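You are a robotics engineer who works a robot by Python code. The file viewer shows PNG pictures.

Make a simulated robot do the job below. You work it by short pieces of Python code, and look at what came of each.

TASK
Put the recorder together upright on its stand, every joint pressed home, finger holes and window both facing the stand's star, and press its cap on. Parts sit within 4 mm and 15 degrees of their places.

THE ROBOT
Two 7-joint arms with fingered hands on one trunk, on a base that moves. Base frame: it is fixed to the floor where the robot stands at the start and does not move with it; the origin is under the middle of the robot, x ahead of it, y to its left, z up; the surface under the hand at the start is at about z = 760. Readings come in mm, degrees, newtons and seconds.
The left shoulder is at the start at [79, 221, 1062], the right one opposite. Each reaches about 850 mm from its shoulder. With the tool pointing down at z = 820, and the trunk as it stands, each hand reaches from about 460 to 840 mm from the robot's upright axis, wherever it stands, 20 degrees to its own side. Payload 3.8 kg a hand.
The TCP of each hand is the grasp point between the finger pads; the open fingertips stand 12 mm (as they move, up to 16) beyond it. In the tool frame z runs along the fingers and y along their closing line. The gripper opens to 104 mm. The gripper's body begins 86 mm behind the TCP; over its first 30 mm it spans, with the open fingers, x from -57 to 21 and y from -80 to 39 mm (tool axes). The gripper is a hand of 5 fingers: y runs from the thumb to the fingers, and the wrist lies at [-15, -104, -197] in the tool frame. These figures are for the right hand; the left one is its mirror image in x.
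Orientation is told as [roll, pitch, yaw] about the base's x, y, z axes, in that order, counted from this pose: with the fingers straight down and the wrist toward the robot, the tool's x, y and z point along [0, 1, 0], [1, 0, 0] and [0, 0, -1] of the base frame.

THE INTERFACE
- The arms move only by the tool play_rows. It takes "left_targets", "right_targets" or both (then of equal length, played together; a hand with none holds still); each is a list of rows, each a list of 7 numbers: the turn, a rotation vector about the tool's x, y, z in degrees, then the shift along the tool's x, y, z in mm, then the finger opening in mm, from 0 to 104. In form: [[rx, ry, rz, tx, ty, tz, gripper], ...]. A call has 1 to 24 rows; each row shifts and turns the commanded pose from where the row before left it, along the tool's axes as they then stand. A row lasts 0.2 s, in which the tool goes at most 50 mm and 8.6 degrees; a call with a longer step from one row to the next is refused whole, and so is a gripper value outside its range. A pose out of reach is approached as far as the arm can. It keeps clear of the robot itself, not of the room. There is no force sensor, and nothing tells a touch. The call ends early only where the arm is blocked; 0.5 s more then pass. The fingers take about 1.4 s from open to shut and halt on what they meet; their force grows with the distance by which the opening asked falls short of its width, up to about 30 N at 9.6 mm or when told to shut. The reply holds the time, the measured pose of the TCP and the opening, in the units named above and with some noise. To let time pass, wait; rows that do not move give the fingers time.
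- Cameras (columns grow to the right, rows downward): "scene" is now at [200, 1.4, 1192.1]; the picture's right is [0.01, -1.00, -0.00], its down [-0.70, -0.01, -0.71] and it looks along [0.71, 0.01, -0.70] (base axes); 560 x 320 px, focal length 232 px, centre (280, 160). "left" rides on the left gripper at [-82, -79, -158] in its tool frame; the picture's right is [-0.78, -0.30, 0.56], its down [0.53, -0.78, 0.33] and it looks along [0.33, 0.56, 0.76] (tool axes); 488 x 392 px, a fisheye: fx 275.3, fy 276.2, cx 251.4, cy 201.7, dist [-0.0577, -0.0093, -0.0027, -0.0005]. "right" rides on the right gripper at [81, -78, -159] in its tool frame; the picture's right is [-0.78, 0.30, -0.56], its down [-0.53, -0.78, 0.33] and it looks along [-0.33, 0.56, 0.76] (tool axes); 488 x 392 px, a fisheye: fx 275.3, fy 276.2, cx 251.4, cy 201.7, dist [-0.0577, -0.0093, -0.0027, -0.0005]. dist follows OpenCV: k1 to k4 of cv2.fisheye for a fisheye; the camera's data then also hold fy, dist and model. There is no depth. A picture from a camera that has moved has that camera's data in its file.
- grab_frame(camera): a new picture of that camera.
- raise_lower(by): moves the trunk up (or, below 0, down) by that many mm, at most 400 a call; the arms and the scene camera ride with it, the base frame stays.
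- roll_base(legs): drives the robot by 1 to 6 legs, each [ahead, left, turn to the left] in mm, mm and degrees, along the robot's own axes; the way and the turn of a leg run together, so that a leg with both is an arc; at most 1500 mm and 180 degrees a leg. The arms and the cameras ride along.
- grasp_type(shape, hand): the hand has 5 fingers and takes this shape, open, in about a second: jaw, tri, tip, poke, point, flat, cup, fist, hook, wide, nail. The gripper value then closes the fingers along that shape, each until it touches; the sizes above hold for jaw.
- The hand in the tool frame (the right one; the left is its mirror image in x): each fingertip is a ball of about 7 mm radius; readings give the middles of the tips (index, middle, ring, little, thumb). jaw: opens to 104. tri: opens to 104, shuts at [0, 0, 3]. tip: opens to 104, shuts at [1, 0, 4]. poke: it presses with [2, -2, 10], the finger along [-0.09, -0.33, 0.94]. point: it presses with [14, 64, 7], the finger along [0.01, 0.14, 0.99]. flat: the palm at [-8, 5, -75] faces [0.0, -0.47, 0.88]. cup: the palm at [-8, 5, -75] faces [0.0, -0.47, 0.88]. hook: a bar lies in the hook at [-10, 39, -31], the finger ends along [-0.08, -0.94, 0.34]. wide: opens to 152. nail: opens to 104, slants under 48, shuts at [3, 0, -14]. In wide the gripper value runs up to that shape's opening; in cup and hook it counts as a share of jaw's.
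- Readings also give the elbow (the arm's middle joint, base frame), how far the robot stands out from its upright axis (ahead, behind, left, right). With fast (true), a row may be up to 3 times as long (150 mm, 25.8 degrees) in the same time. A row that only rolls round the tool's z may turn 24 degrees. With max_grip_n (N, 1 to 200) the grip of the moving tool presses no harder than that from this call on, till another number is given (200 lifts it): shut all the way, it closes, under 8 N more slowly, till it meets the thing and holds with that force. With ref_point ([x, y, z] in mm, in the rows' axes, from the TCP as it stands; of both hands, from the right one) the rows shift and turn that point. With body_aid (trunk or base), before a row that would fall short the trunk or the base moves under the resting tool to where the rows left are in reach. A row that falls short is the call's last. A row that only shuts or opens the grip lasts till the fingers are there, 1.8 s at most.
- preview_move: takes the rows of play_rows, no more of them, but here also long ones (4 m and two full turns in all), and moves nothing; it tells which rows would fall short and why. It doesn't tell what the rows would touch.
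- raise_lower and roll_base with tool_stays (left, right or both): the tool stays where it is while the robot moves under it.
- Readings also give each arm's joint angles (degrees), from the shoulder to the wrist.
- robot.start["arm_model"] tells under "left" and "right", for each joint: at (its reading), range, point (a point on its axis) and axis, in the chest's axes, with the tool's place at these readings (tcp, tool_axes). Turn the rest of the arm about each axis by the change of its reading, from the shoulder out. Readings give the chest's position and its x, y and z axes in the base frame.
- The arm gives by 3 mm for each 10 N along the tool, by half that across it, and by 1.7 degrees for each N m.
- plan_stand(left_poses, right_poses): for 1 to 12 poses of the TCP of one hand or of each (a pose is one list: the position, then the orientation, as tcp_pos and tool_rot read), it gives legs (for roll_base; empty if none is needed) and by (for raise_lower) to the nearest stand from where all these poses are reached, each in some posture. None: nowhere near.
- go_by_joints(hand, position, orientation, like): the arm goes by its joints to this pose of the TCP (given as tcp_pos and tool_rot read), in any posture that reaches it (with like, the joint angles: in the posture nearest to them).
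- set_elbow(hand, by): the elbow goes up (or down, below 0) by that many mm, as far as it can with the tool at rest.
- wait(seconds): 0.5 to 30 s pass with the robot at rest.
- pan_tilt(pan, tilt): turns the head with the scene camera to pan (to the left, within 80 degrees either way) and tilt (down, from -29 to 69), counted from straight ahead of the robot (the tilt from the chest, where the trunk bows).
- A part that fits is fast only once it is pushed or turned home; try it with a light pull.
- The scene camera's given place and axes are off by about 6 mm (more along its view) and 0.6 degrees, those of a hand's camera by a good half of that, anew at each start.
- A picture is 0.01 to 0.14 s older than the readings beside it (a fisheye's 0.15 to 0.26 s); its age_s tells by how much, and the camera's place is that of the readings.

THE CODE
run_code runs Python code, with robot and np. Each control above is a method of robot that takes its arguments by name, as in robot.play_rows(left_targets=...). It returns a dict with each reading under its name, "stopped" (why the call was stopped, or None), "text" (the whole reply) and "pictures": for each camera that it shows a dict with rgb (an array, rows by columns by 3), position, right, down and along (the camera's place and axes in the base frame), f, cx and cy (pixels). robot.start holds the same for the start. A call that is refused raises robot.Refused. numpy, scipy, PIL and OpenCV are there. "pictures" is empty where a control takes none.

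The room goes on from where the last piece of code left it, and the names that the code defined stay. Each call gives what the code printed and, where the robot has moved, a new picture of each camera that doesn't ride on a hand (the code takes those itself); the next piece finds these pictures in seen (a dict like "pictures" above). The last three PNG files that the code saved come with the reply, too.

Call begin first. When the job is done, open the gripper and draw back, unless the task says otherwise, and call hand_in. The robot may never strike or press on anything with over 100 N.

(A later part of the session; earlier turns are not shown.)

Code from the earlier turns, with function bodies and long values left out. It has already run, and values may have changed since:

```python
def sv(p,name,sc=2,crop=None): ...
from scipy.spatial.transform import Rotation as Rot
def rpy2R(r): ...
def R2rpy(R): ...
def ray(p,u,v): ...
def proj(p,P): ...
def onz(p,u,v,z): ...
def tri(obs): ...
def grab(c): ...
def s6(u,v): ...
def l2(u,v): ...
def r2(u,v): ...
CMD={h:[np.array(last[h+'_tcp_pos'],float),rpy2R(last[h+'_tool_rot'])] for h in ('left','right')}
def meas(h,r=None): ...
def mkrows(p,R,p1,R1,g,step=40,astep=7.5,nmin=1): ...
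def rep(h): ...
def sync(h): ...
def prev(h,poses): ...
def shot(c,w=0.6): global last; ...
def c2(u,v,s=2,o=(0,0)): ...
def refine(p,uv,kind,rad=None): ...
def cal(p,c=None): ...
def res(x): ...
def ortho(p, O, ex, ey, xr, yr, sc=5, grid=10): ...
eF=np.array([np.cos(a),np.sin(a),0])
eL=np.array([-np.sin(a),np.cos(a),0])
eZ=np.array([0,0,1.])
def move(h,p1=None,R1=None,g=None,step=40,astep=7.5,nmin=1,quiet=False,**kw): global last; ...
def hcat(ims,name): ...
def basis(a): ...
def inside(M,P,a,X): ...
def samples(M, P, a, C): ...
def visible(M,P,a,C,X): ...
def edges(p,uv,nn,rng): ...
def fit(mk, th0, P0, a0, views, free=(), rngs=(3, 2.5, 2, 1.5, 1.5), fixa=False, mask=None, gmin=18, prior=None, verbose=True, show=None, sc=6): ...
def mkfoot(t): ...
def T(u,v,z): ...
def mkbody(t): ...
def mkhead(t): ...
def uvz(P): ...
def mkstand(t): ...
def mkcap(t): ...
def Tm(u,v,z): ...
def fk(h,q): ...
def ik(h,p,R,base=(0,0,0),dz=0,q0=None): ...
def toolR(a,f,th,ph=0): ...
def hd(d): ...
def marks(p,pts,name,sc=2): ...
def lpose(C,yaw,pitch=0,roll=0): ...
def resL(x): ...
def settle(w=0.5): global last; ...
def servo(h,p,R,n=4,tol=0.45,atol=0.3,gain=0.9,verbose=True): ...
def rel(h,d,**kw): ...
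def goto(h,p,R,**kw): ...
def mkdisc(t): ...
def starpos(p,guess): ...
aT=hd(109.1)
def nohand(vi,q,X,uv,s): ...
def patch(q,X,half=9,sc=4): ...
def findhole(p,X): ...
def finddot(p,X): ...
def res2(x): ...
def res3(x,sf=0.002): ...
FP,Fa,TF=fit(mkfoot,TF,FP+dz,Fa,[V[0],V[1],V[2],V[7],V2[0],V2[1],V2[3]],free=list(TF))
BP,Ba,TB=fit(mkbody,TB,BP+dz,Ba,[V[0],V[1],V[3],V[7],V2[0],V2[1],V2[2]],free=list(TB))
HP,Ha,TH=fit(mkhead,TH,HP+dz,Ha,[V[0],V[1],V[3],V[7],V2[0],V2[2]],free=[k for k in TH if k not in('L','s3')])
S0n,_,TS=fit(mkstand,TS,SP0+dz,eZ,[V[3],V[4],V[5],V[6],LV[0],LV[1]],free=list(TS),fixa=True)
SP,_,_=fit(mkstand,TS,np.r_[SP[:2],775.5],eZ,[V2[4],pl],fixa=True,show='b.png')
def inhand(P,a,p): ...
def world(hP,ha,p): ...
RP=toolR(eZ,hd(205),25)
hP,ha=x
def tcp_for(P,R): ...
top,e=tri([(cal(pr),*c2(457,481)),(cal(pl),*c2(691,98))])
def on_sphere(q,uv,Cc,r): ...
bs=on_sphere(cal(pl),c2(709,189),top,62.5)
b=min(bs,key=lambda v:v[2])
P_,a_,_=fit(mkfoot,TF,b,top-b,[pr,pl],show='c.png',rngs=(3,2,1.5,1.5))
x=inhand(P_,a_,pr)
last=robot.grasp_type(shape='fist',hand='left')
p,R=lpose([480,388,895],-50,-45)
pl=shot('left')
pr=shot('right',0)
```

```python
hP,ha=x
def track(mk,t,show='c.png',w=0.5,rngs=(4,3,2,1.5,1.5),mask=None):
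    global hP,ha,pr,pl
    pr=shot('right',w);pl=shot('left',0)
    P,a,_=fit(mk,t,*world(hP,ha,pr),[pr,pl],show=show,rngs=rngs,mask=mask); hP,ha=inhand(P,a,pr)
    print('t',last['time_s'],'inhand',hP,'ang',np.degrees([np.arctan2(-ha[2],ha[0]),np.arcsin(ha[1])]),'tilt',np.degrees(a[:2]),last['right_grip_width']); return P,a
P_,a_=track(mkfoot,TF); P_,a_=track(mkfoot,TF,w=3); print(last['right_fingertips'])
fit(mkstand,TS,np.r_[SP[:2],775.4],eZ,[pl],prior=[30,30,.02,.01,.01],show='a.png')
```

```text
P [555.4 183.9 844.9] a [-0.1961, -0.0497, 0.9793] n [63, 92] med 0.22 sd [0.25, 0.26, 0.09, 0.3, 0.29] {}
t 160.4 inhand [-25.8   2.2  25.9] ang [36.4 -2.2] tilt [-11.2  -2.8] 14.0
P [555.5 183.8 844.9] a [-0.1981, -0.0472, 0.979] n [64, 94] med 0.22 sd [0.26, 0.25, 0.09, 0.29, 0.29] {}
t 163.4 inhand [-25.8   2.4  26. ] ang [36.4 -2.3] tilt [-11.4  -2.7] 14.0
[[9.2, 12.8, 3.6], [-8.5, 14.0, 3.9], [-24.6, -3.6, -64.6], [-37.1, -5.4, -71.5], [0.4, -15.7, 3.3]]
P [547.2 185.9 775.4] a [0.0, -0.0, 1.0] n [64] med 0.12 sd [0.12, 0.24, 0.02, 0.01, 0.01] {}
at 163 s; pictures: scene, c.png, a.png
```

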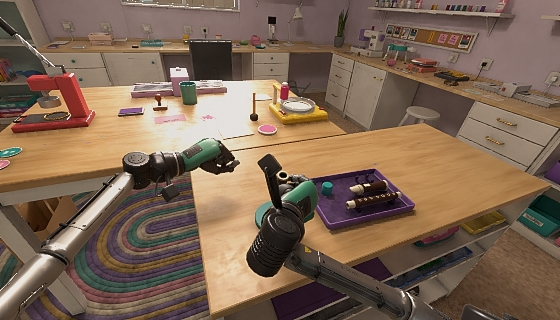

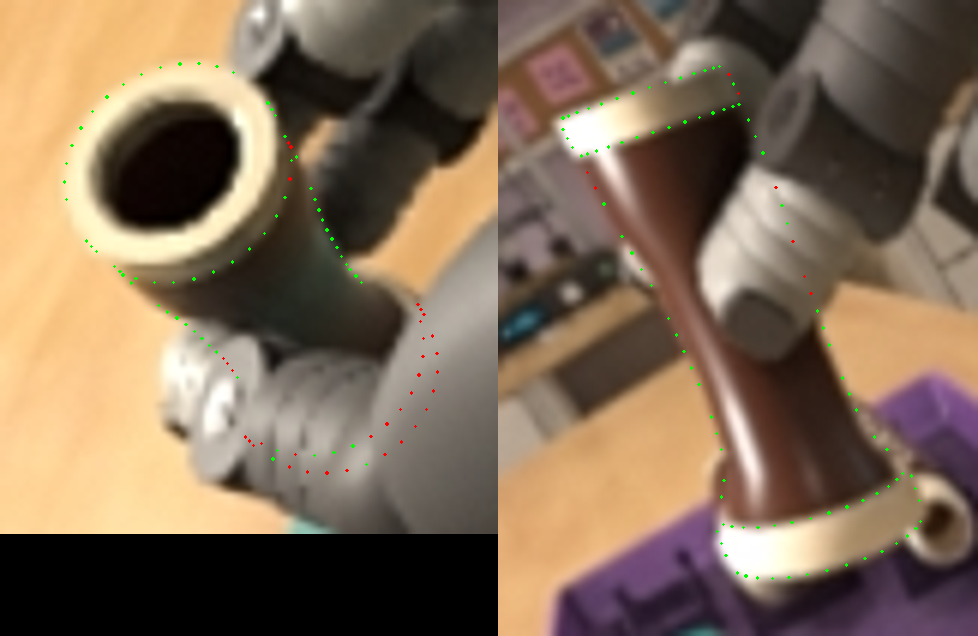

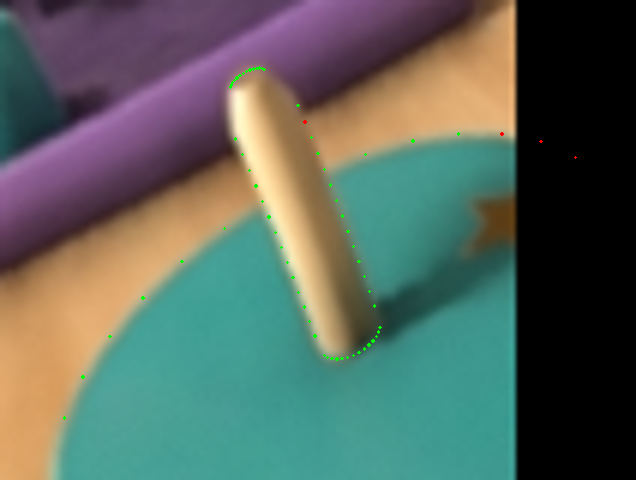

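```python
def upright(R,ha,a=eZ):
    aw=R@ha; ax=np.cross(aw,a); s_=np.linalg.norm(ax)
    return Rot.from_rotvec(ax/max(s_,1e-9)*np.arctan2(s_,aw@a)).as_matrix()@R
RP=upright(meas('right')[1],ha); print(R2rpy(RP))
move('right',tcp_for(np.r_[SP[:2],835]-45*eL-15*eF,RP),RP,step=12,astep=3)
P_,a_=track(mkfoot,TF,w=0.8)
SPm,_,_=fit(mkstand,TS,np.r_[SP[:2],775.4],eZ,[pr,pl],fixa=True,show='a.png')
fit(mkstand,TS,np.r_[SP[:2],775.4],eZ,[pr],prior=[30,30,.02,.01,.01]); sv(pr,'b.png',2)
```

```text
[ 53.6   2.3 -65.2]
right pos [541.9 137.3 872.4] rpy [ 53.9   2.2 -65.1] err [ 0.7 -2.1  1.2] aerr [-0.  -0.4  0.1] w 14.0 q [  44.    33.8  -43.9  124.9  -13.4 -104.6  136.5] stop None
P [546.1 140.3 835.2] a [-0.018, -0.0026, 0.9998] n [65, 98] med 0.23 sd [0.26, 0.28, 0.09, 0.32, 0.28] {}
t 165.3 inhand [-27.4   0.7  25.8] ang [37.1 -2.4] tilt [-1.  -0.2] 14.0
P [546.5 188.3 776.8] a [0.0, -0.0, 1.0] n [68, 64] med 0.16 sd [0.09, 0.15, 0.12, 0.01, 0.01] {}
P [547.3 188.4 775.4] a [-0.0, -0.0, 1.0] n [68] med 0.22 sd [0.15, 0.14, 0.02, 0.01, 0.01] {}
at 165 s; pictures: scene, c.png, a.png, b.png
```

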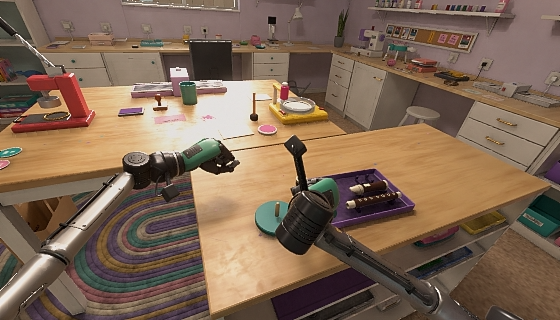

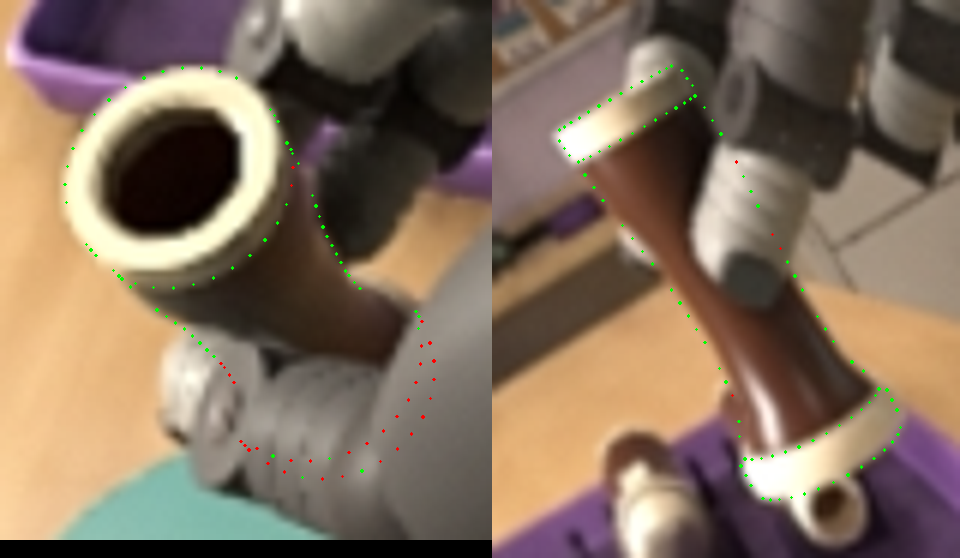

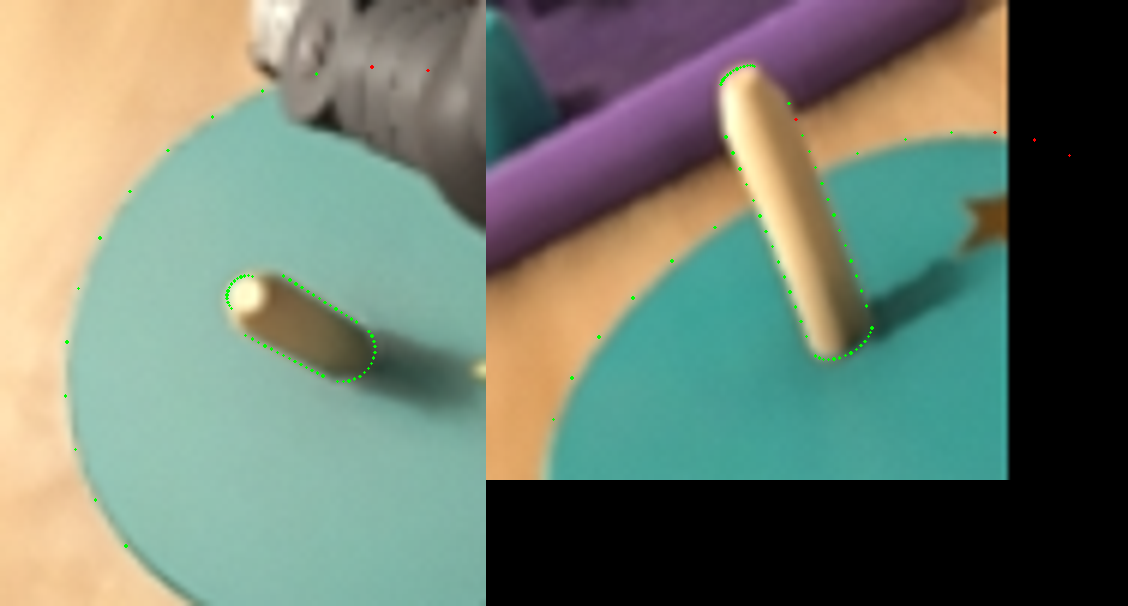

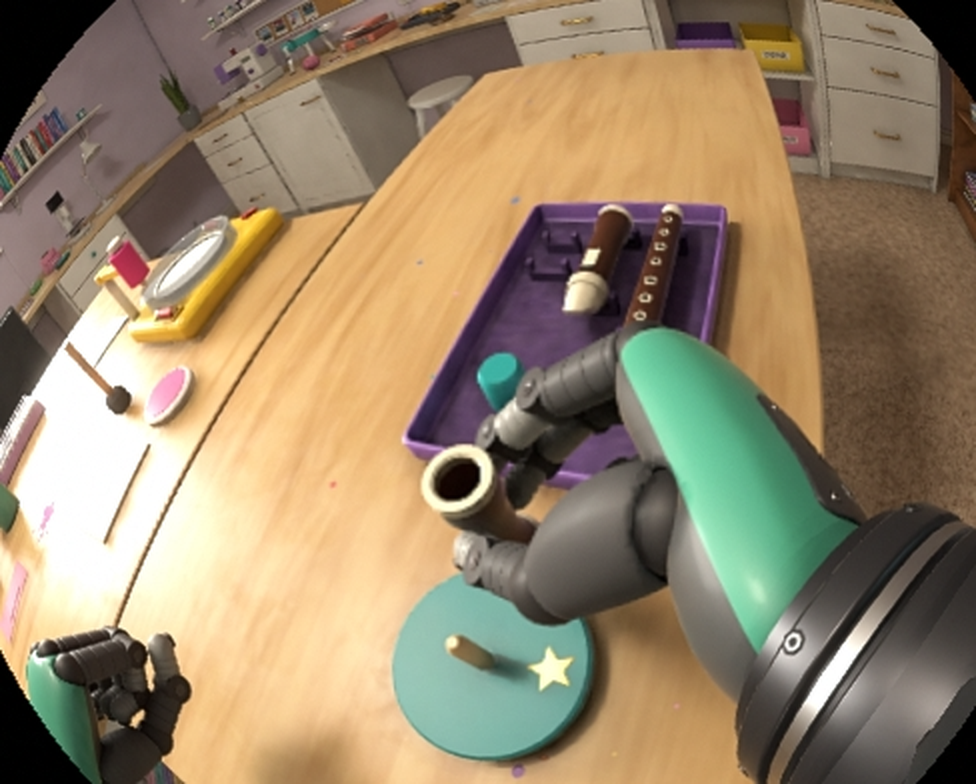

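```python
SP=SPm.copy()
RP=upright(meas('right')[1],ha)
move('right',tcp_for(np.r_[SP[:2],835],RP),RP,step=12,quiet=True)
move('right',tcp_for(np.r_[SP[:2],824],RP),RP,step=5,quiet=True)
P_,a_=track(mkfoot,TF,w=0.8); print('off',P_-SP)
def align(P_,a_,tgt,gain=0.8,ga=0.8,step=2,a=eZ):
    # correct command so the part's base goes to tgt and its axis to a
    ax=np.cross(a_,a)*ga; dR=Rot.from_rotvec(ax).as_matrix(); p,R=CMD['right']; pm=meas('right')[0]
    lever=pm-P_
    return move('right',p+gain*(np.array(tgt)-P_)+(dR@lever-lever),dR@R,step=step,quiet=True)
for i in range(3):
    if np.linalg.norm((P_-SP)[:2])<0.6 and np.linalg.norm(a_[:2])<0.02: break
    align(P_,a_,np.r_[SP[:2],822],gain=0.6); P_,a_=track(mkfoot,TF); print('off',P_-SP)
ortho(pl,SP,-eF,eZ,(-50,50),(-20,120),6).save('a.png')
```

```text
P [548.5 185.6 825.4] a [0.0116, -0.0112, 0.9999] n [61, 96] med 0.38 sd [0.26, 0.32, 0.08, 0.37, 0.36] {}
t 168.1 inhand [-27.5   2.4  26.6] ang [36.8 -1.7] tilt [ 0.7 -0.6] 14.0
off [ 2.  -2.6 48.7]
P [546.7 185.8 823.3] a [-0.0099, 0.0094, 0.9999] n [67, 99] med 0.34 sd [0.26, 0.33, 0.09, 0.35, 0.3] {}
t 169.4 inhand [-26.1   2.6  25.5] ang [37.1 -2.6] tilt [-0.6  0.5] 14.0
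off [ 0.2 -2.4 46.5]
P [546.7 188.9 822.9] a [0.0007, 0.0067, 1.0] n [59, 98] med 0.39 sd [0.26, 0.29, 0.08, 0.33, 0.32] {}
t 170.4 inhand [-25.9   2.1  25.4] ang [36.6 -2.2] tilt [0.  0.4] 14.0
off [ 0.1  0.7 46.1]
P [547.  188.3 822.4] a [0.0059, -0.015, 0.9999] n [59, 93] med 0.4 sd [0.24, 0.35, 0.09, 0.39, 0.34] {}
t 171.3 inhand [-25.8   1.5  26.3] ang [36.6 -1.5] tilt [ 0.3 -0.9] 14.0
off [ 0.4  0.1 45.6]
at 171 s; pictures: scene, c.png, a.png
```

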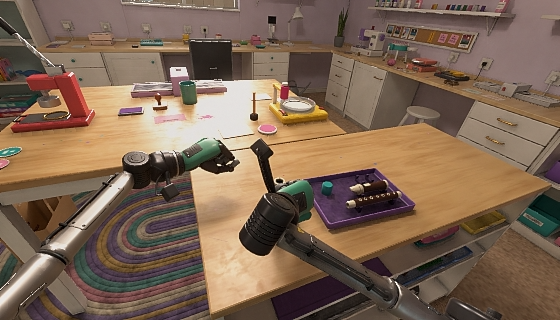

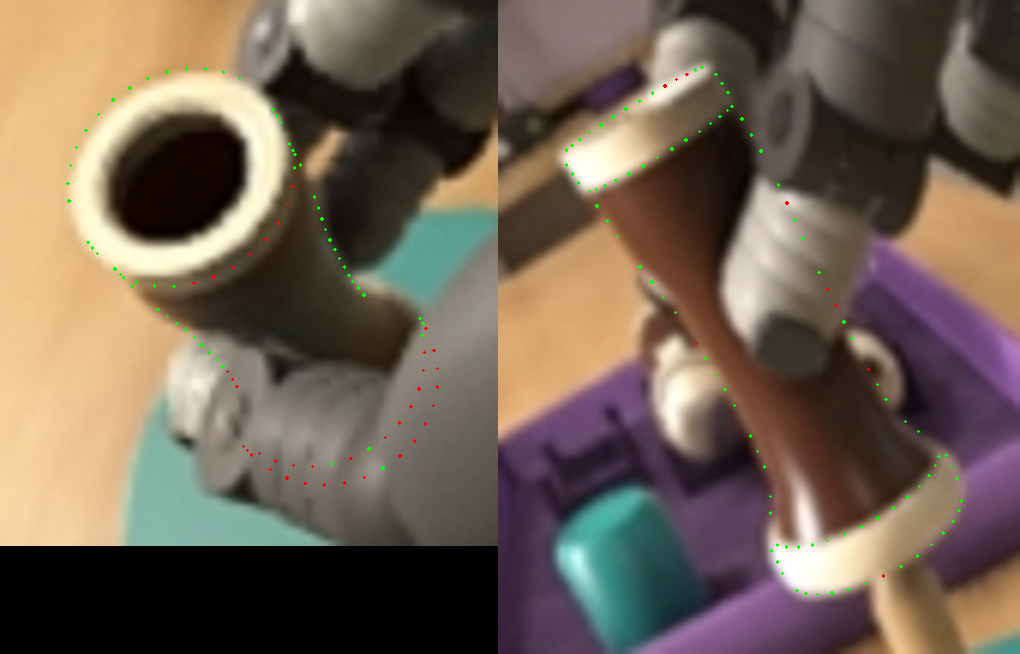

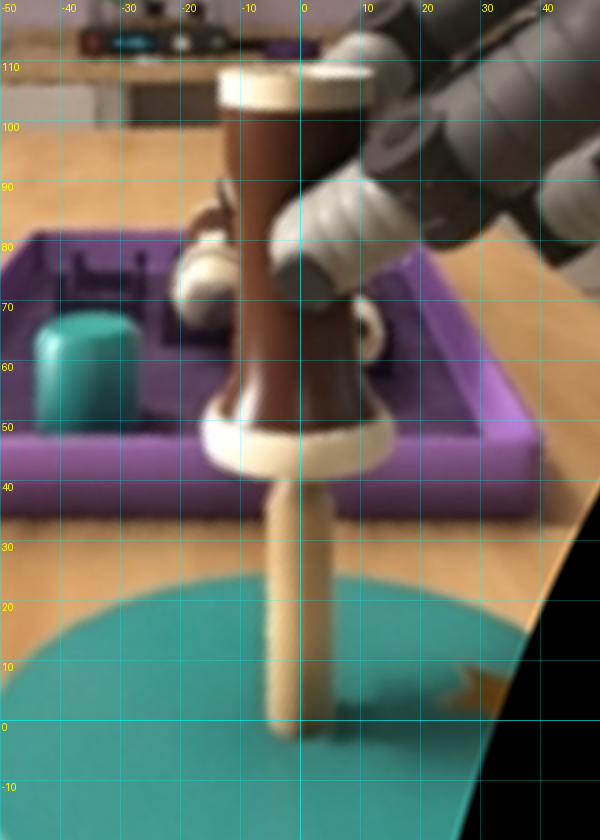

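```python
for dz_ in (6,6,8):
    z0=P_[2]; rel('right',[0,0,-dz_],step=2,quiet=True); P_,a_=track(mkfoot,TF); print('   off',P_-SP,'went',round(z0-P_[2],1),'meas-cmd',meas('right')[0]-CMD['right'][0])
    if z0-P_[2]<dz_-3 or np.linalg.norm(a_[:2])>0.07: break
ortho(pl,SP,-eF,eZ,(-50,50),(-20,120),6).save('a.png')
```

```text
P [547.2 186.8 816.7] a [-0.0068, -0.0044, 1.0] n [64, 98] med 0.31 sd [0.27, 0.28, 0.09, 0.31, 0.28] {}
t 172.7 inhand [-26.7   3.9  25.4] ang [37.  -2.3] tilt [-0.4 -0.2] 14.0
   off [ 0.6 -1.5 40. ] went 5.6 meas-cmd [ 0.3 -1.2  1.4]
P [547.5 188.2 811.4] a [-0.0254, -0.0049, 0.9997] n [66, 96] med 0.33 sd [0.25, 0.3, 0.1, 0.32, 0.29] {}
t 174.1 inhand [-26.9   1.7  26.6] ang [37.9 -2.8] tilt [-1.5 -0.3] 14.0
   off [ 1.  -0.1 34.6] went 5.3 meas-cmd [ 0.8 -2.2  2.9]
P [547.1 188.4 802.9] a [-0.018, -0.0042, 0.9998] n [65, 95] med 0.37 sd [0.24, 0.31, 0.11, 0.33, 0.3] {}
t 175.9 inhand [-26.5   1.5  25.7] ang [37.5 -2.6] tilt [-1.  -0.2] 14.1
   off [ 0.6  0.2 26.1] went 8.5 meas-cmd [ 0.9 -1.8  1.5]
at 176 s; pictures: scene, c.png, a.png
```

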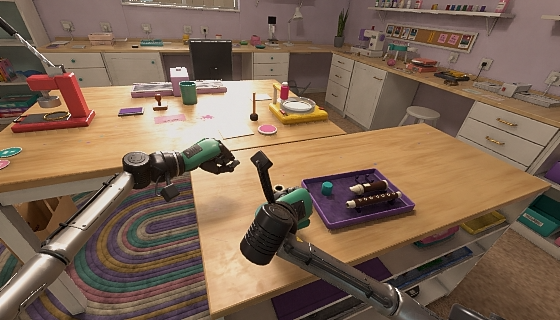

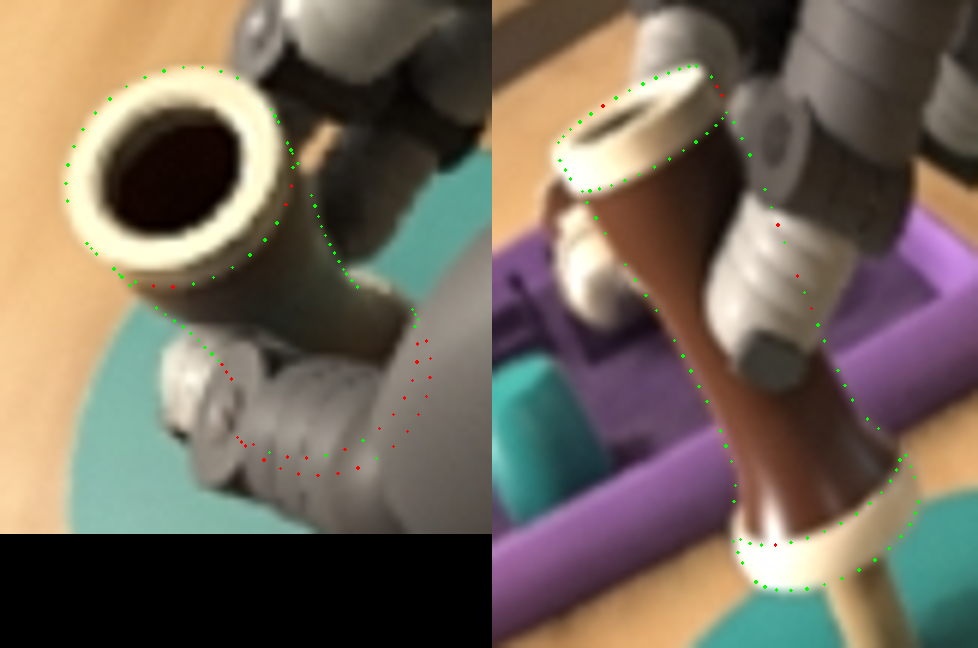

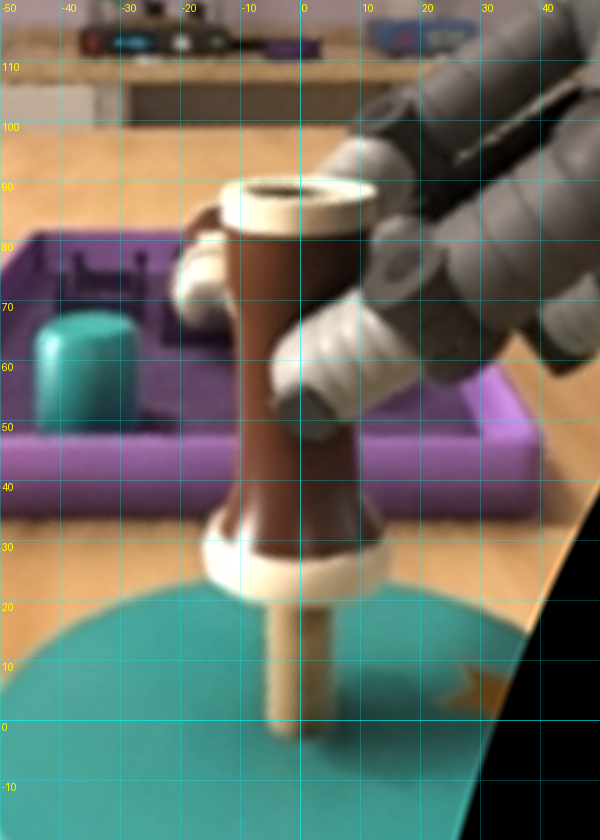

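```python
for dz_ in (8,8,6,4,3):
    z0=P_[2]; rel('right',[0,0,-dz_],step=2,quiet=True); P_,a_=track(mkfoot,TF); print('   off',P_-SP,'went',round(z0-P_[2],1),'meas-cmd',meas('right')[0]-CMD['right'][0])
    if z0-P_[2]<dz_-3 or np.linalg.norm(a_[:2])>0.07: break
ortho(pl,SP,-eF,eZ,(-50,50),(-20,120),6).save('a.png'); print(last['right_elbow'])
```

```text
P [547.5 187.  793.9] a [-0.0029, -0.0174, 0.9998] n [66, 94] med 0.37 sd [0.26, 0.29, 0.12, 0.33, 0.31] {}
t 177.4 inhand [-25.8   3.5  26.3] ang [37.3 -1.5] tilt [-0.2 -1. ] 14.1
   off [ 1.  -1.2 17.1] went 9.0 meas-cmd [-0.3 -1.7  0.4]
P [546.8 188.5 786.4] a [-0.0172, -0.0116, 0.9998] n [65, 98] med 0.41 sd [0.23, 0.25, 0.11, 0.31, 0.29] {}
t 179.0 inhand [-25.6   1.6  26.4] ang [37.7 -2.2] tilt [-1.  -0.7] 14.1
   off [0.3 0.3 9.6] went 7.5 meas-cmd [-0.4 -2.1  0.7]
P [546.9 189.1 781. ] a [-0.0194, -0.0039, 0.9998] n [67, 99] med 0.34 sd [0.28, 0.28, 0.11, 0.3, 0.31] {}
t 180.3 inhand [-25.9   0.8  25.5] ang [37.8 -2.7] tilt [-1.1 -0.2] 14.1
   off [0.3 0.8 4.2] went 5.3 meas-cmd [ 0.9 -1.9  1. ]
P [547.1 187.6 777.1] a [0.0006, -0.0018, 1.0] n [66, 98] med 0.24 sd [0.31, 0.3, 0.1, 0.32, 0.32] {}
t 181.4 inhand [-26.3   2.5  25.5] ang [36.6 -2.3] tilt [ 0.  -0.1] 14.1
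   off [ 0.6 -0.6  0.3] went 3.9 meas-cmd [ 0.6 -1.7  1.5]
P [546.9 187.7 776.1] a [-0.0025, -0.0065, 1.0] n [66, 99] med 0.37 sd [0.26, 0.28, 0.12, 0.29, 0.29] {}
t 182.5 inhand [-25.7   2.   25.7] ang [36.8 -2. ] tilt [-0.1 -0.4] 13.9
   off [ 0.4 -0.5 -0.7] went 1.1 meas-cmd [ 0.  -2.2  3.1]
[245.4, -93.5, 838.5]
at 183 s; pictures: scene, c.png, a.png
```

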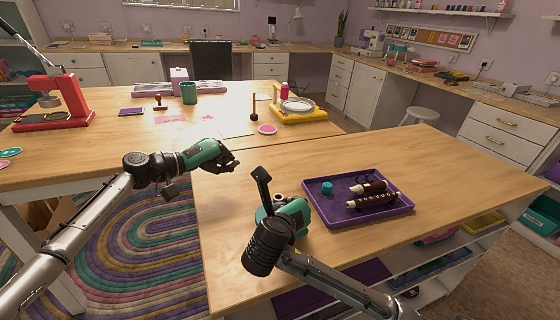

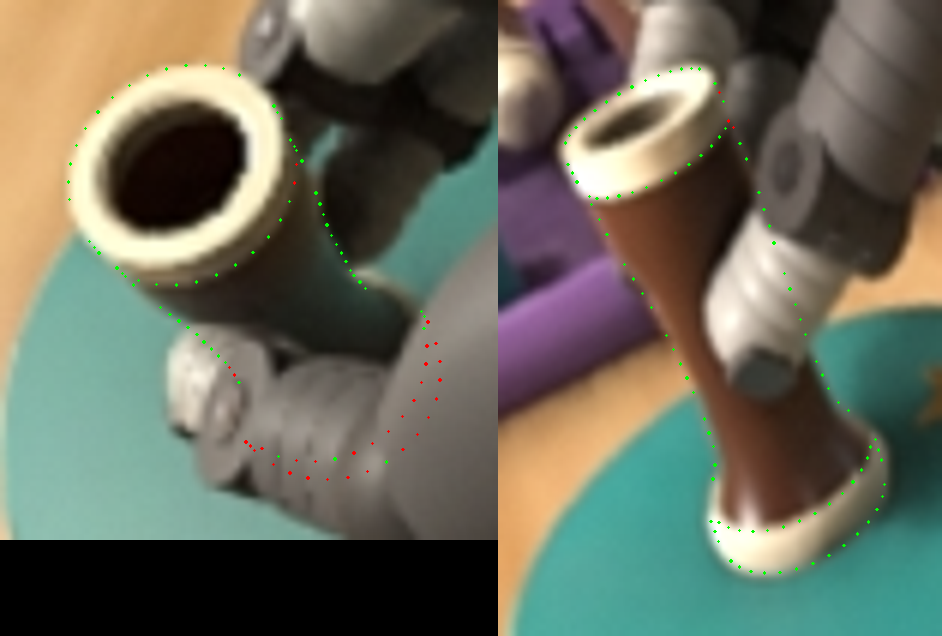

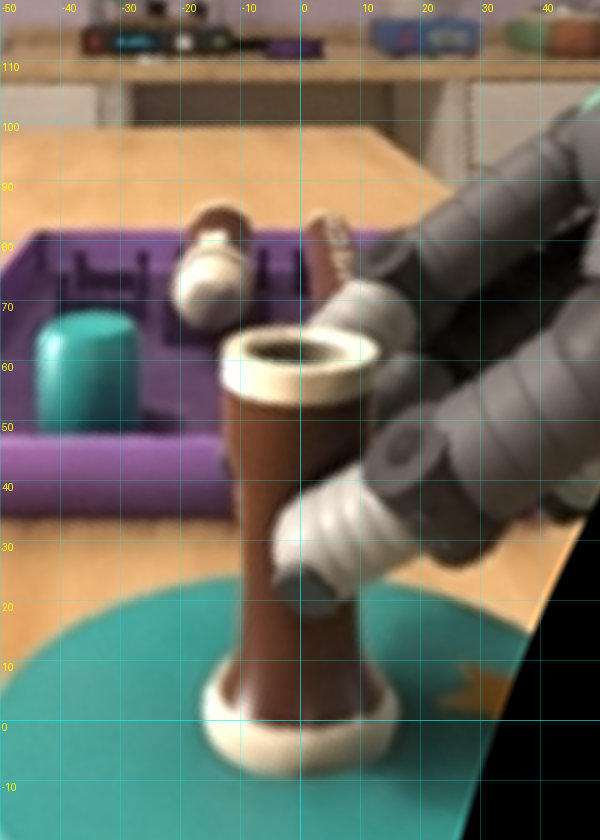

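```python
z0=P_[2]; rel('right',[0,0,-3],step=1.5,quiet=True); P_,a_=track(mkfoot,TF); print('   off',P_-SP,'went',round(z0-P_[2],1),'meas-cmd',meas('right')[0]-CMD['right'][0])
rel('right',[0,0,5],step=2.5,quiet=True)
move('right',g=55); settle()
rel('right',-15*hd(25)+[0,0,10],step=8); rel('right',-35*hd(25)+[0,0,25]-20*eL,step=15)
pr=shot('right');pl=shot('left',0)
FS,fa,_=fit(mkfoot,TF,P_,eZ,[pr,pl],show='c.png'); sv(pr,'a.png',2)
```

```text
P [546.6 188.2 776.4] a [-0.0107, 0.0014, 0.9999] n [64, 96] med 0.27 sd [0.27, 0.26, 0.1, 0.27, 0.32] {}
t 183.7 inhand [-25.5   1.6  24.2] ang [36.8 -2.8] tilt [-0.6  0.1] 13.9
   off [ 0.  -0.1 -0.4] went -0.3 meas-cmd [ 0.8 -1.8  5.3]
right pos [541.4 186.9 812.3] rpy [ 53.2   2.5 -65.1] err [-0.4 -1.3  1.3] aerr [-0.  -0.1  0.1] w 54.2 q [  43.7   26.4  -51.3  114.2  -19.8 -100.8  142. ] stop None
right pos [529.7 179.2 822.2] rpy [ 53.2   2.6 -65.1] err [ 1.5 -2.7  1.2] aerr [ 0.1 -0.1  0.1] w 54.5 q [  43.5   28.2  -51.3  118.3  -19.1 -103.4  141.7] stop None
right pos [504.3 147.  846.9] rpy [ 53.2   2.6 -65.1] err [ 1.2 -1.2  0.9] aerr [ 0.1 -0.1  0.1] w 54.5 q [  40.6   34.2  -48.6  128.4  -17.  -107.2  140.5] stop None
P [547.5 187.6 774.3] a [0.0046, 0.0101, 0.9999] n [90, 102] med 0.35 sd [0.27, 0.22, 0.1, 0.26, 0.3] {}
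at 189 s; pictures: scene, c.png, a.png
```

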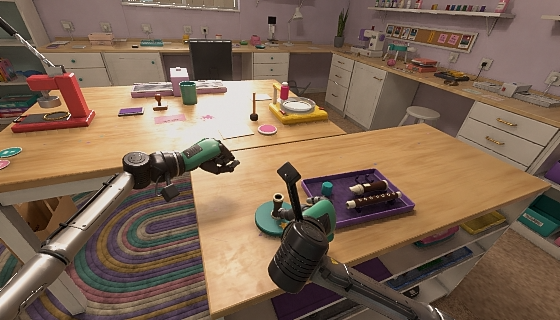

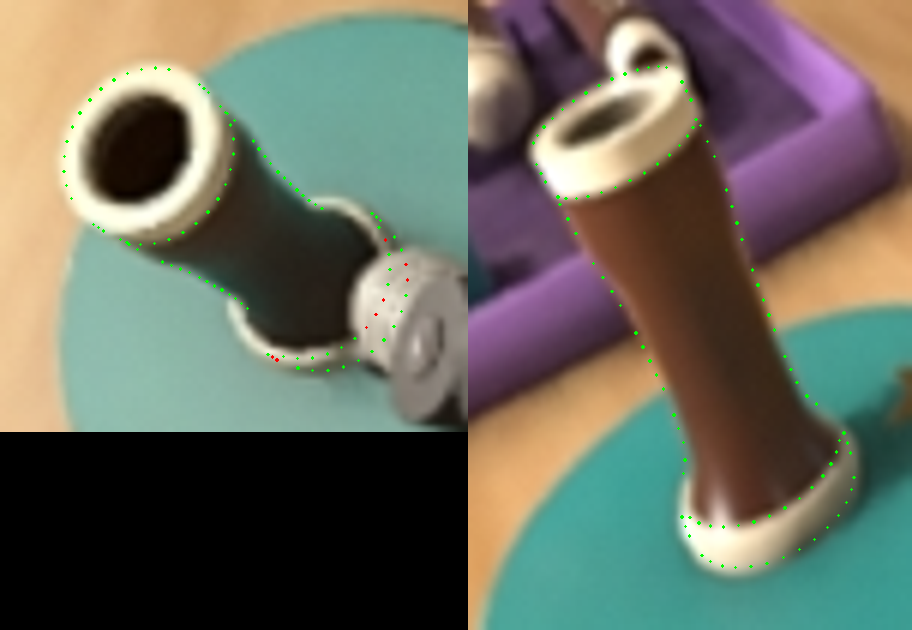

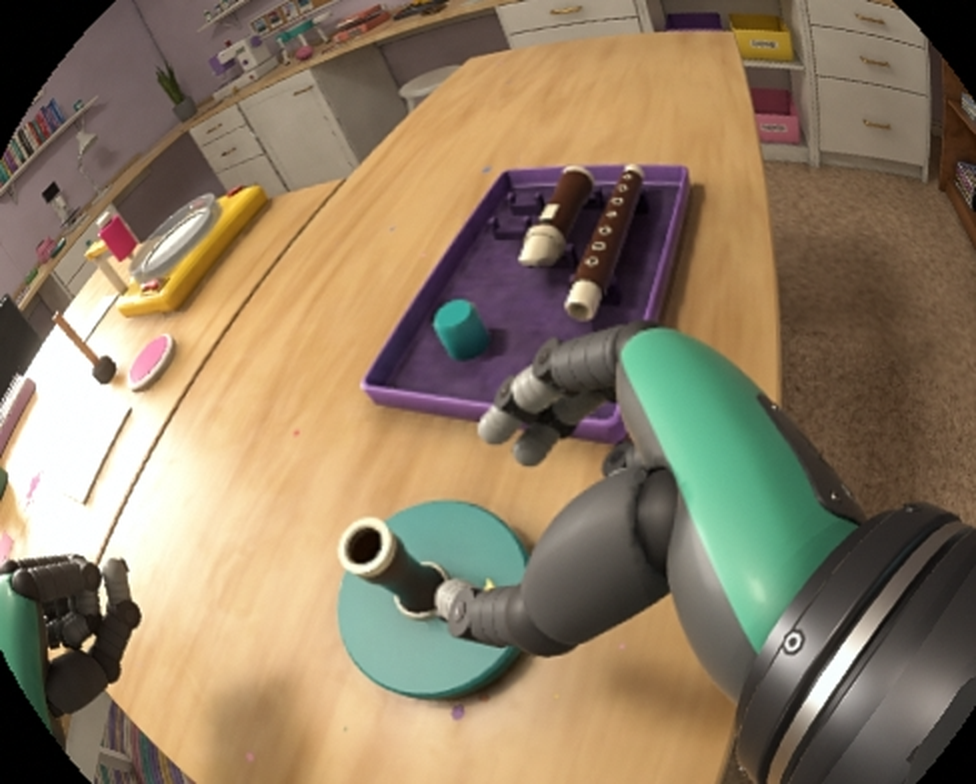

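```python
plF=pl
RB=toolR(Ba*[1,1,0],eZ,0,-3); GB=T(22,0.7,786.1); pB=GB-3.0*RB[:,2]
print(ik('right',pB,RB,q0=[78,60,-55,90,60,-65,15])[:2]); print(ik('right',np.r_[SP[:2],884],toolR(eZ,hd(210.5),0,-3))); print(ik('right',np.r_[SP[:2],1020],toolR(eZ,hd(210.5),0,-3)))
rel('right',[20,-40,50],step=20)
move('right',[600,0,910],toolR(aT,eZ,40,0),g=31,step=30)
move('right',pB+[0,0,80],RB,step=30)
move('right',pB+[0,0,25],RB,step=15); servo('right',pB+[0,0,25],RB,gain=0.5,tol=1,atol=0.5)
pr=shot('right'); sv(pr,'a.png',4,(80,150,330,392))
for mk,t,P,a in[(mkhead,TH,HP,Ha),(mkbody,TB,BP,Ba)]:
    P_,a_,_=fit(mk,t,P,a,[pr],prior=[30,30,.02,10,.02],verbose=False); print(uvz(P_)-uvz(P),uvz(P_+60*a_)-uvz(P+60*a))
print(last['right_fingertips'])
```

```text
(array([ 56.3,  75.6, -47.5,  91.9,  72.8, -46.7,  10. ]), np.float64(0.0029070722646321674))
(array([ 14. ,   5.2, -28.9, 115. , -69.8, -57.4, 153.1]), np.float64(0.005647667518847718), array([ 98.9, -30.2, 771.2]), array([323.4, 189.8, 869.1]))
(array([ 34.8,  12.6, -34.8, 125.8, -49.8, -79.3, 136.5]), np.float64(0.026833361532795228), array([203.8, -40.3, 802.1]), array([ 323.4,  189.8, 1005.1]))
right pos [524.6 105.2 897.1] rpy [ 53.2   2.6 -65.1] err [ 1.5 -3.   1.1] aerr [ 0.1 -0.1  0.1] w 54.5 q [  42.6   39.7  -38.8  132.6   -7.6 -107.6  135. ] stop None
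right pos [598.8  -1.  912.2] rpy [-39.9   0.2  19.3] err [-1.2 -1.   2.2] aerr [0.  0.2 0.2] w 30.9 q [ 75.9  54.2 -55.2 110.1  26.2 -95.4  19.8] stop None
right pos [ 625.  -103.2  869.4] rpy [ 0.  -2.9 19.4] err [ 2.4 -0.5  0.3] aerr [-0.   0.1  0.1] w 30.9 q [ 58.4  75.3 -36.9  93.4  75.  -59.3   7.8] stop None
right pos [ 625.  -103.   813.5] rpy [-0.1 -2.9 19.4] err [ 2.4 -0.3 -0.6] aerr [-0.1  0.1  0.1] w 30.9 q [ 52.7  74.6 -38.9  92.6  72.6 -51.7   8.5] stop None
servo 3 at [ 622.7 -102.8  814.8] resid [-0.1  0.1 -0.7] [ 0.1 -0.1  0.3] cmd-meas [-0.2  1.2 -0.3]
[-0.6 -0.   0. ] [-0.6 -0.2  0. ]
[-1.  -0.7  0. ] [-1.  -0.5  0. ]
[[8.6, 23.7, 4.4], [-9.6, 21.7, 3.8], [-25.0, -6.8, -54.9], [-35.3, -8.2, -61.7], [-0.8, -23.2, 2.8]]
at 203 s; pictures: scene, a.png
```

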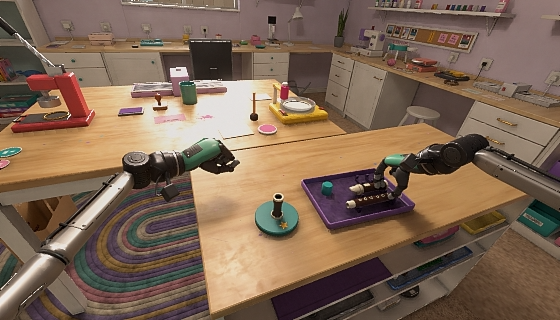

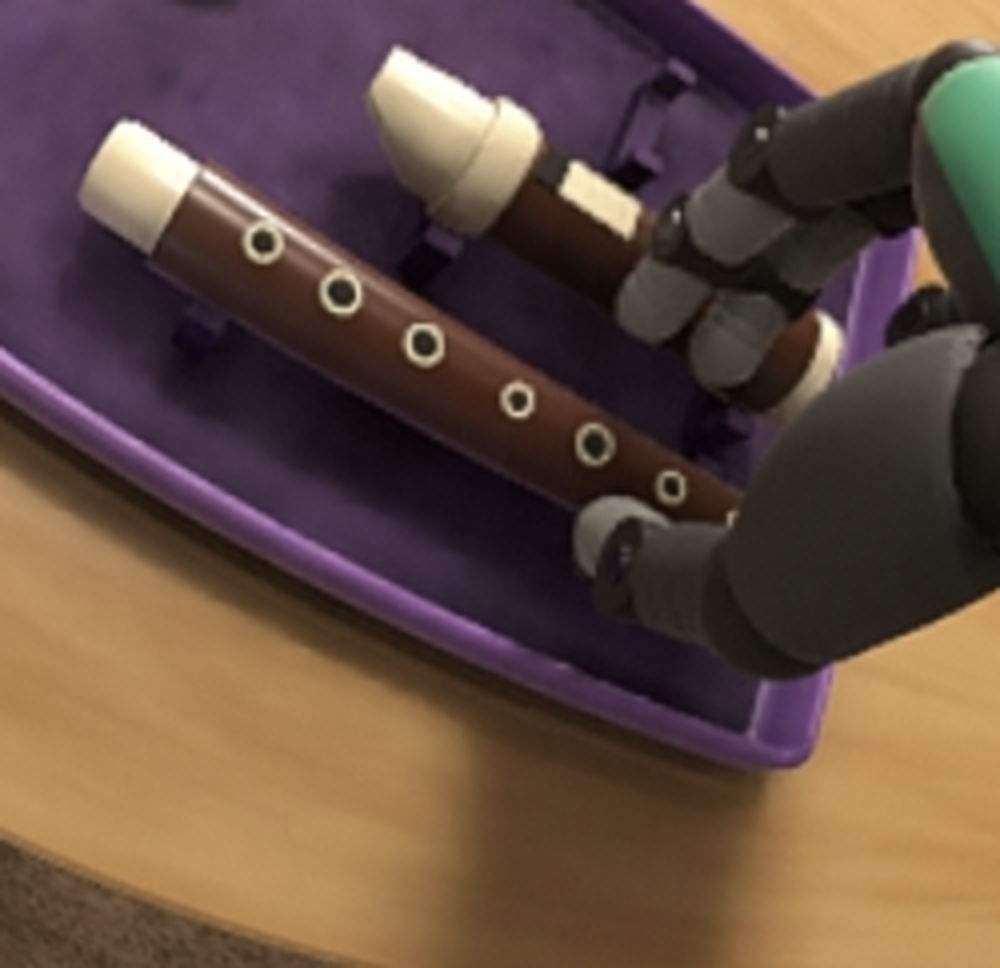

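```python
GB=T(10,0.2,786.1); pB=GB-2.5*RB[:,2]
rel('right',12*eL-0.5*eF,step=6,quiet=True)
rel('right',[0,0,-14],step=5); rel('right',[0,0,-10.5],step=3.5)
servo('right',pB,RB,gain=0.5,tol=0.9,atol=0.5); print(last['right_fingertips'])
pr=shot('right'); P_,a_,_=fit(mkbody,TB,BP,Ba,[pr],prior=[30,30,.02,10,.02]); print('before',inhand(P_+71*a_,a_,pr))
move('right',g=0,max_grip_n=12); settle(0.8); rep('right'); print(last['right_fingertips'])
pr=shot('right'); sv(pr,'a.png',4,(80,150,330,392))
P_,a_,_=fit(mkbody,TB,P_,a_,[pr],prior=[1,1,.3,1,.3],show='b.png'); hP,ha=inhand(P_,a_,pr); print(hP+71*ha,ha*100)
```

```text
right pos [619.4 -91.5 799.2] rpy [ 0.  -2.9 18.9] err [ 1.3 -1.1 -1.3] aerr [-0.1  0.1 -0.4] w 30.9 q [ 53.7  74.9 -42.6  94.4  70.2 -49.8  12.6] stop None
right pos [619.3 -92.8 794.2] rpy [-0.1 -3.6 19.4] err [ 1.2 -2.4  4.2] aerr [ 0.  -0.6  0.1] w 30.5 q [ 52.7  74.9 -42.8  94.   70.2 -48.   11.9] stop None
BIG ERR time_s: 208.6
left_tcp_pos: [649.7, 315.4, 842.5]
left_tool_rot: [0.4, -45.0, -50.1]
left_grip_width: 0.0
left_shape: fist
left_fingertips: [[-6.2, -5.1, -58.1], [9.6, -6.8, -57.2], [24.7, -10.2, -63.6], [36.8, -9.4, -66.3], [-20.2, 17.3, -18.6]]
left_joint angles: [68.0, 10.6, -37.4, 49.3, 110.6, -45.8, -77.3]
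left_elbow: [194.2, 500.0, 911.7]
right_tcp_pos: [619.4, -92.3, 792.2]
right_tool_rot: [-0.2, -3.9, 19.0]
right_grip_width: 30.9
right_shape: tri
right_fingertips: [[8.6, 23.7, 4.4], [-9.2, 22.2, 3.3], [-25.0, -6.8, -54.9], [-35.3, -8.2, -61.7], [-0.8, -23.2, 2.8]]
right_joint angles: [52.4, 74.8, -42.7, 94.1, 69.6, -47.5, 12.7]
right_elbow: [211.7, -275.1, 1000.4]
right joints allow a turn about the tool's z of: [160.0, -90.0]
trunk travel left (down, up): [-151.0, 305.0]
robot x, y, heading: [-58.2, 174.4, 14.2]
stands out: [764.0, 349.0, 343.0, 562.0]
chest position: [-21.9, 180.7, 1072.8]
chest axes: [[0.9418, 0.2356, -0.2396], [-0.2428, 0.9701, -0.0006], [0.2323, 0.0587, 0.9709]]
head pan, tilt: [-13.9, 20.1]
servo 3 at [617.5 -91.4 784.3] resid [ 0.6 -0.1  4.3] [-0.2 -0.6 -0.1] cmd-meas [-1.3  2.6 -3. ]
[[8.6, 23.7, 4.4], [-8.8, 23.5, 4.8], [-25.0, -6.8, -54.9], [-35.3, -8.2, -61.7], [-0.8, -23.2, 2.8]]
P [ 641.8 -157.8  786.1] a [-0.3336, 0.9427, 0.0019] n [40] med 0.27 sd [0.83, 0.31, 0.02, 0.35, 0.02] {}
before (array([ 0.2,  0.6, -1.8]), array([1., 0., 0.]))
right pos [616.3 -90.5 781.2] rpy [ 0.4 -2.  19.6] err [ 0.1 -1.7 -0.1] aerr [ 0.2 -0.3  0.1] w 17.2 q [ 52.5  73.8 -43.1  93.   70.6 -48.7  11.2] stop None
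right pos [616.5 -90.4 781.5] rpy [ 0.5 -2.  19.6] err [ 0.3 -1.6  0.2] aerr [ 0.3 -0.3  0.1] w 16.7 q [ 52.6  73.8 -43.1  92.9  70.6 -48.7  11.2] stop None
[[8.4, 21.1, 4.2], [-9.5, 20.7, 3.6], [-24.7, -5.8, -63.4], [-35.5, -6.9, -69.7], [0.1, -5.9, 2.4]]
P [ 644.4 -157.5  786.2] a [-0.3333, 0.9428, -0.0001] n [50] med 0.36 sd [0.34, 0.15, 0.32, 0.25, 0.32] {}
[-1.6  4.1 -4.6] [100.    0.2   0.9]
at 214 s; pictures: scene, a.png, b.png
```

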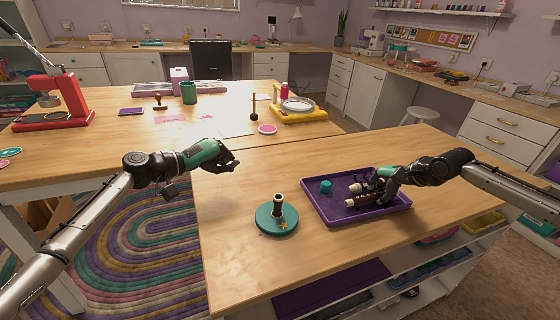

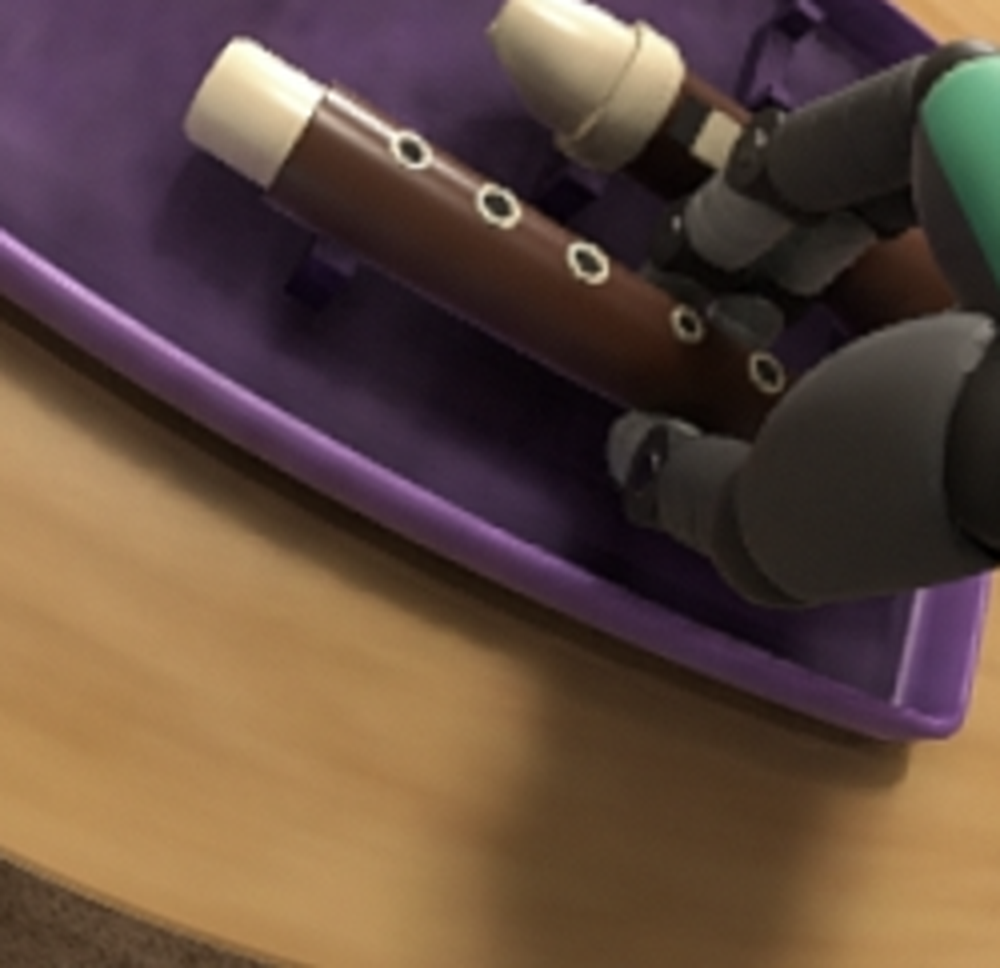

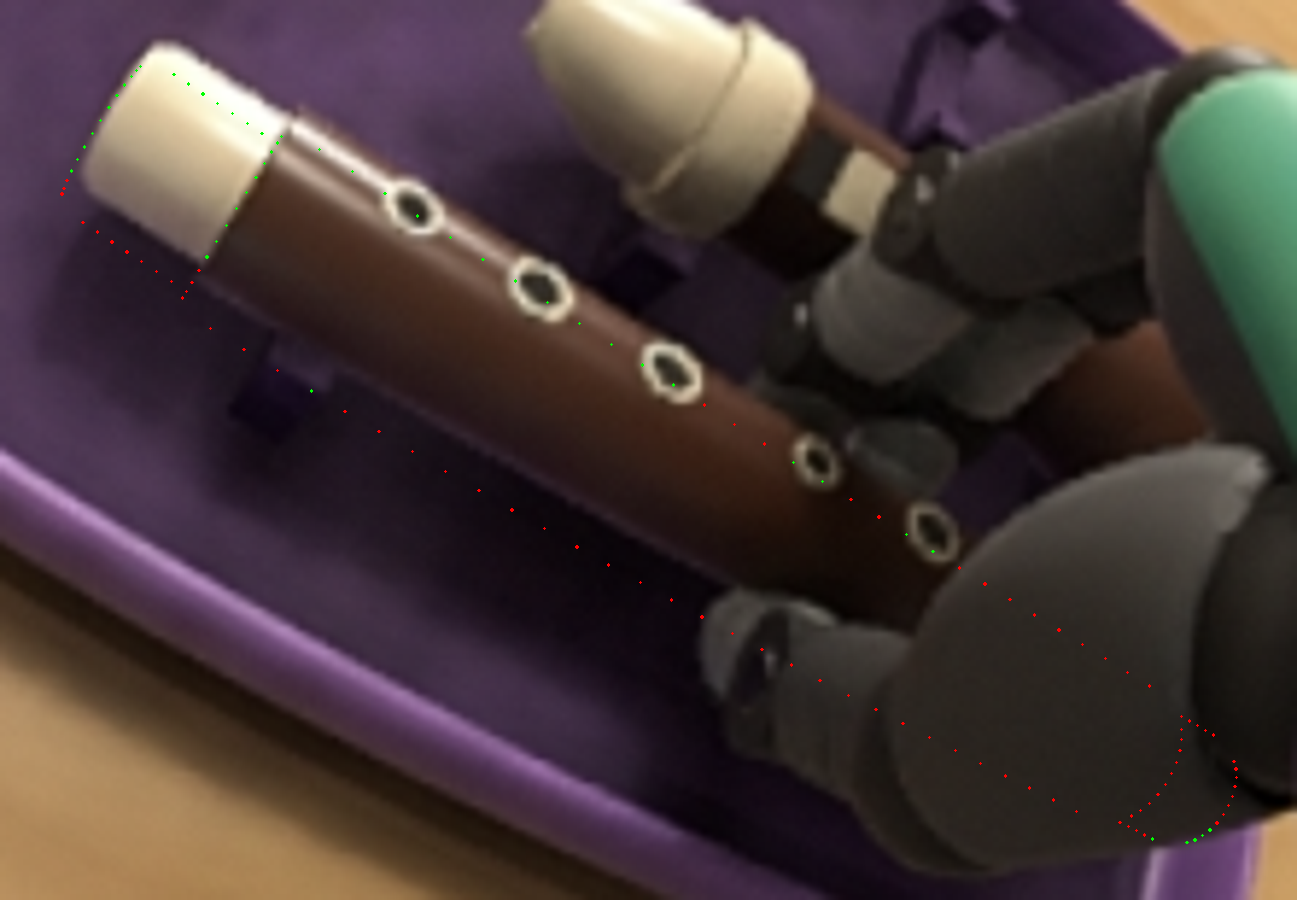

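```python
move('right',g=27); settle(); print(last['right_fingertips'])
rel('right',[0,0,10]+3*eF,step=3); rel('right',[0,0,35],step=8)
pr=shot('right'); pl=shot('left',0); sv(pr,'a.png',4,(50,150,330,392))
BP2,Ba2,_=fit(mkbody,TB,BP+6*eF,Ba,[pr],prior=[30,30,.02,10,.02],rngs=(6,5,4,3,2,1.5),show='b.png'); print(uvz(BP2),uvz(BP2+171*Ba2))
HP2,Ha2,_=fit(mkhead,TH,HP+6*eF,Ha,[pr],prior=[30,30,.02,10,.02],rngs=(6,5,4,3,2,1.5),show='c.png'); print(uvz(HP2),uvz(HP2+121*Ha2))
```

```text
right pos [617.4 -91.5 782. ] rpy [ 0.6 -2.1 19.4] err [ 1.2 -2.7  0.7] aerr [ 0.4 -0.3 -0.1] w 23.0 q [ 52.5  73.8 -43.1  93.   70.6 -48.7  11.3] stop None
[[7.9, 21.8, 3.2], [-9.4, 24.8, 3.6], [-24.4, -5.1, -65.1], [-37.1, -6.0, -70.3], [-0.7, -11.0, 2.5]]
right pos [620.3 -89.6 791.9] rpy [ 0.6 -1.9 19.5] err [ 1.3 -1.8  0.6] aerr [ 0.4 -0.1  0. ] w 23.6 q [ 53.7  73.3 -42.6  92.7  70.8 -50.4  10.9] stop None
right pos [619.4 -89.5 827.5] rpy [ 0.6 -1.9 19.5] err [ 0.4 -1.7  1.2] aerr [ 0.4 -0.1  0. ] w 20.2 q [ 56.2  74.5 -40.6  94.3  72.4 -54.9  10.8] stop None
P [ 642.9 -161.2  786.1] a [-0.245, 0.9695, 0.0019] n [55] med 0.65 sd [0.4, 0.25, 0.02, 0.22, 0.02] {}
[ 83.9   0.4 786.1] [-86.4  15.7 786.5]
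P [ 695.  -122.2  785.8] a [-0.4482, 0.8939, 0.0024] n [75] med 0.46 sd [0.31, 0.27, 0.02, 0.28, 0.02] {}
[ 64.4  62.4 785.8] [-55.6  47.  786.1]
at 222 s; pictures: scene, a.png, b.png, c.png
```

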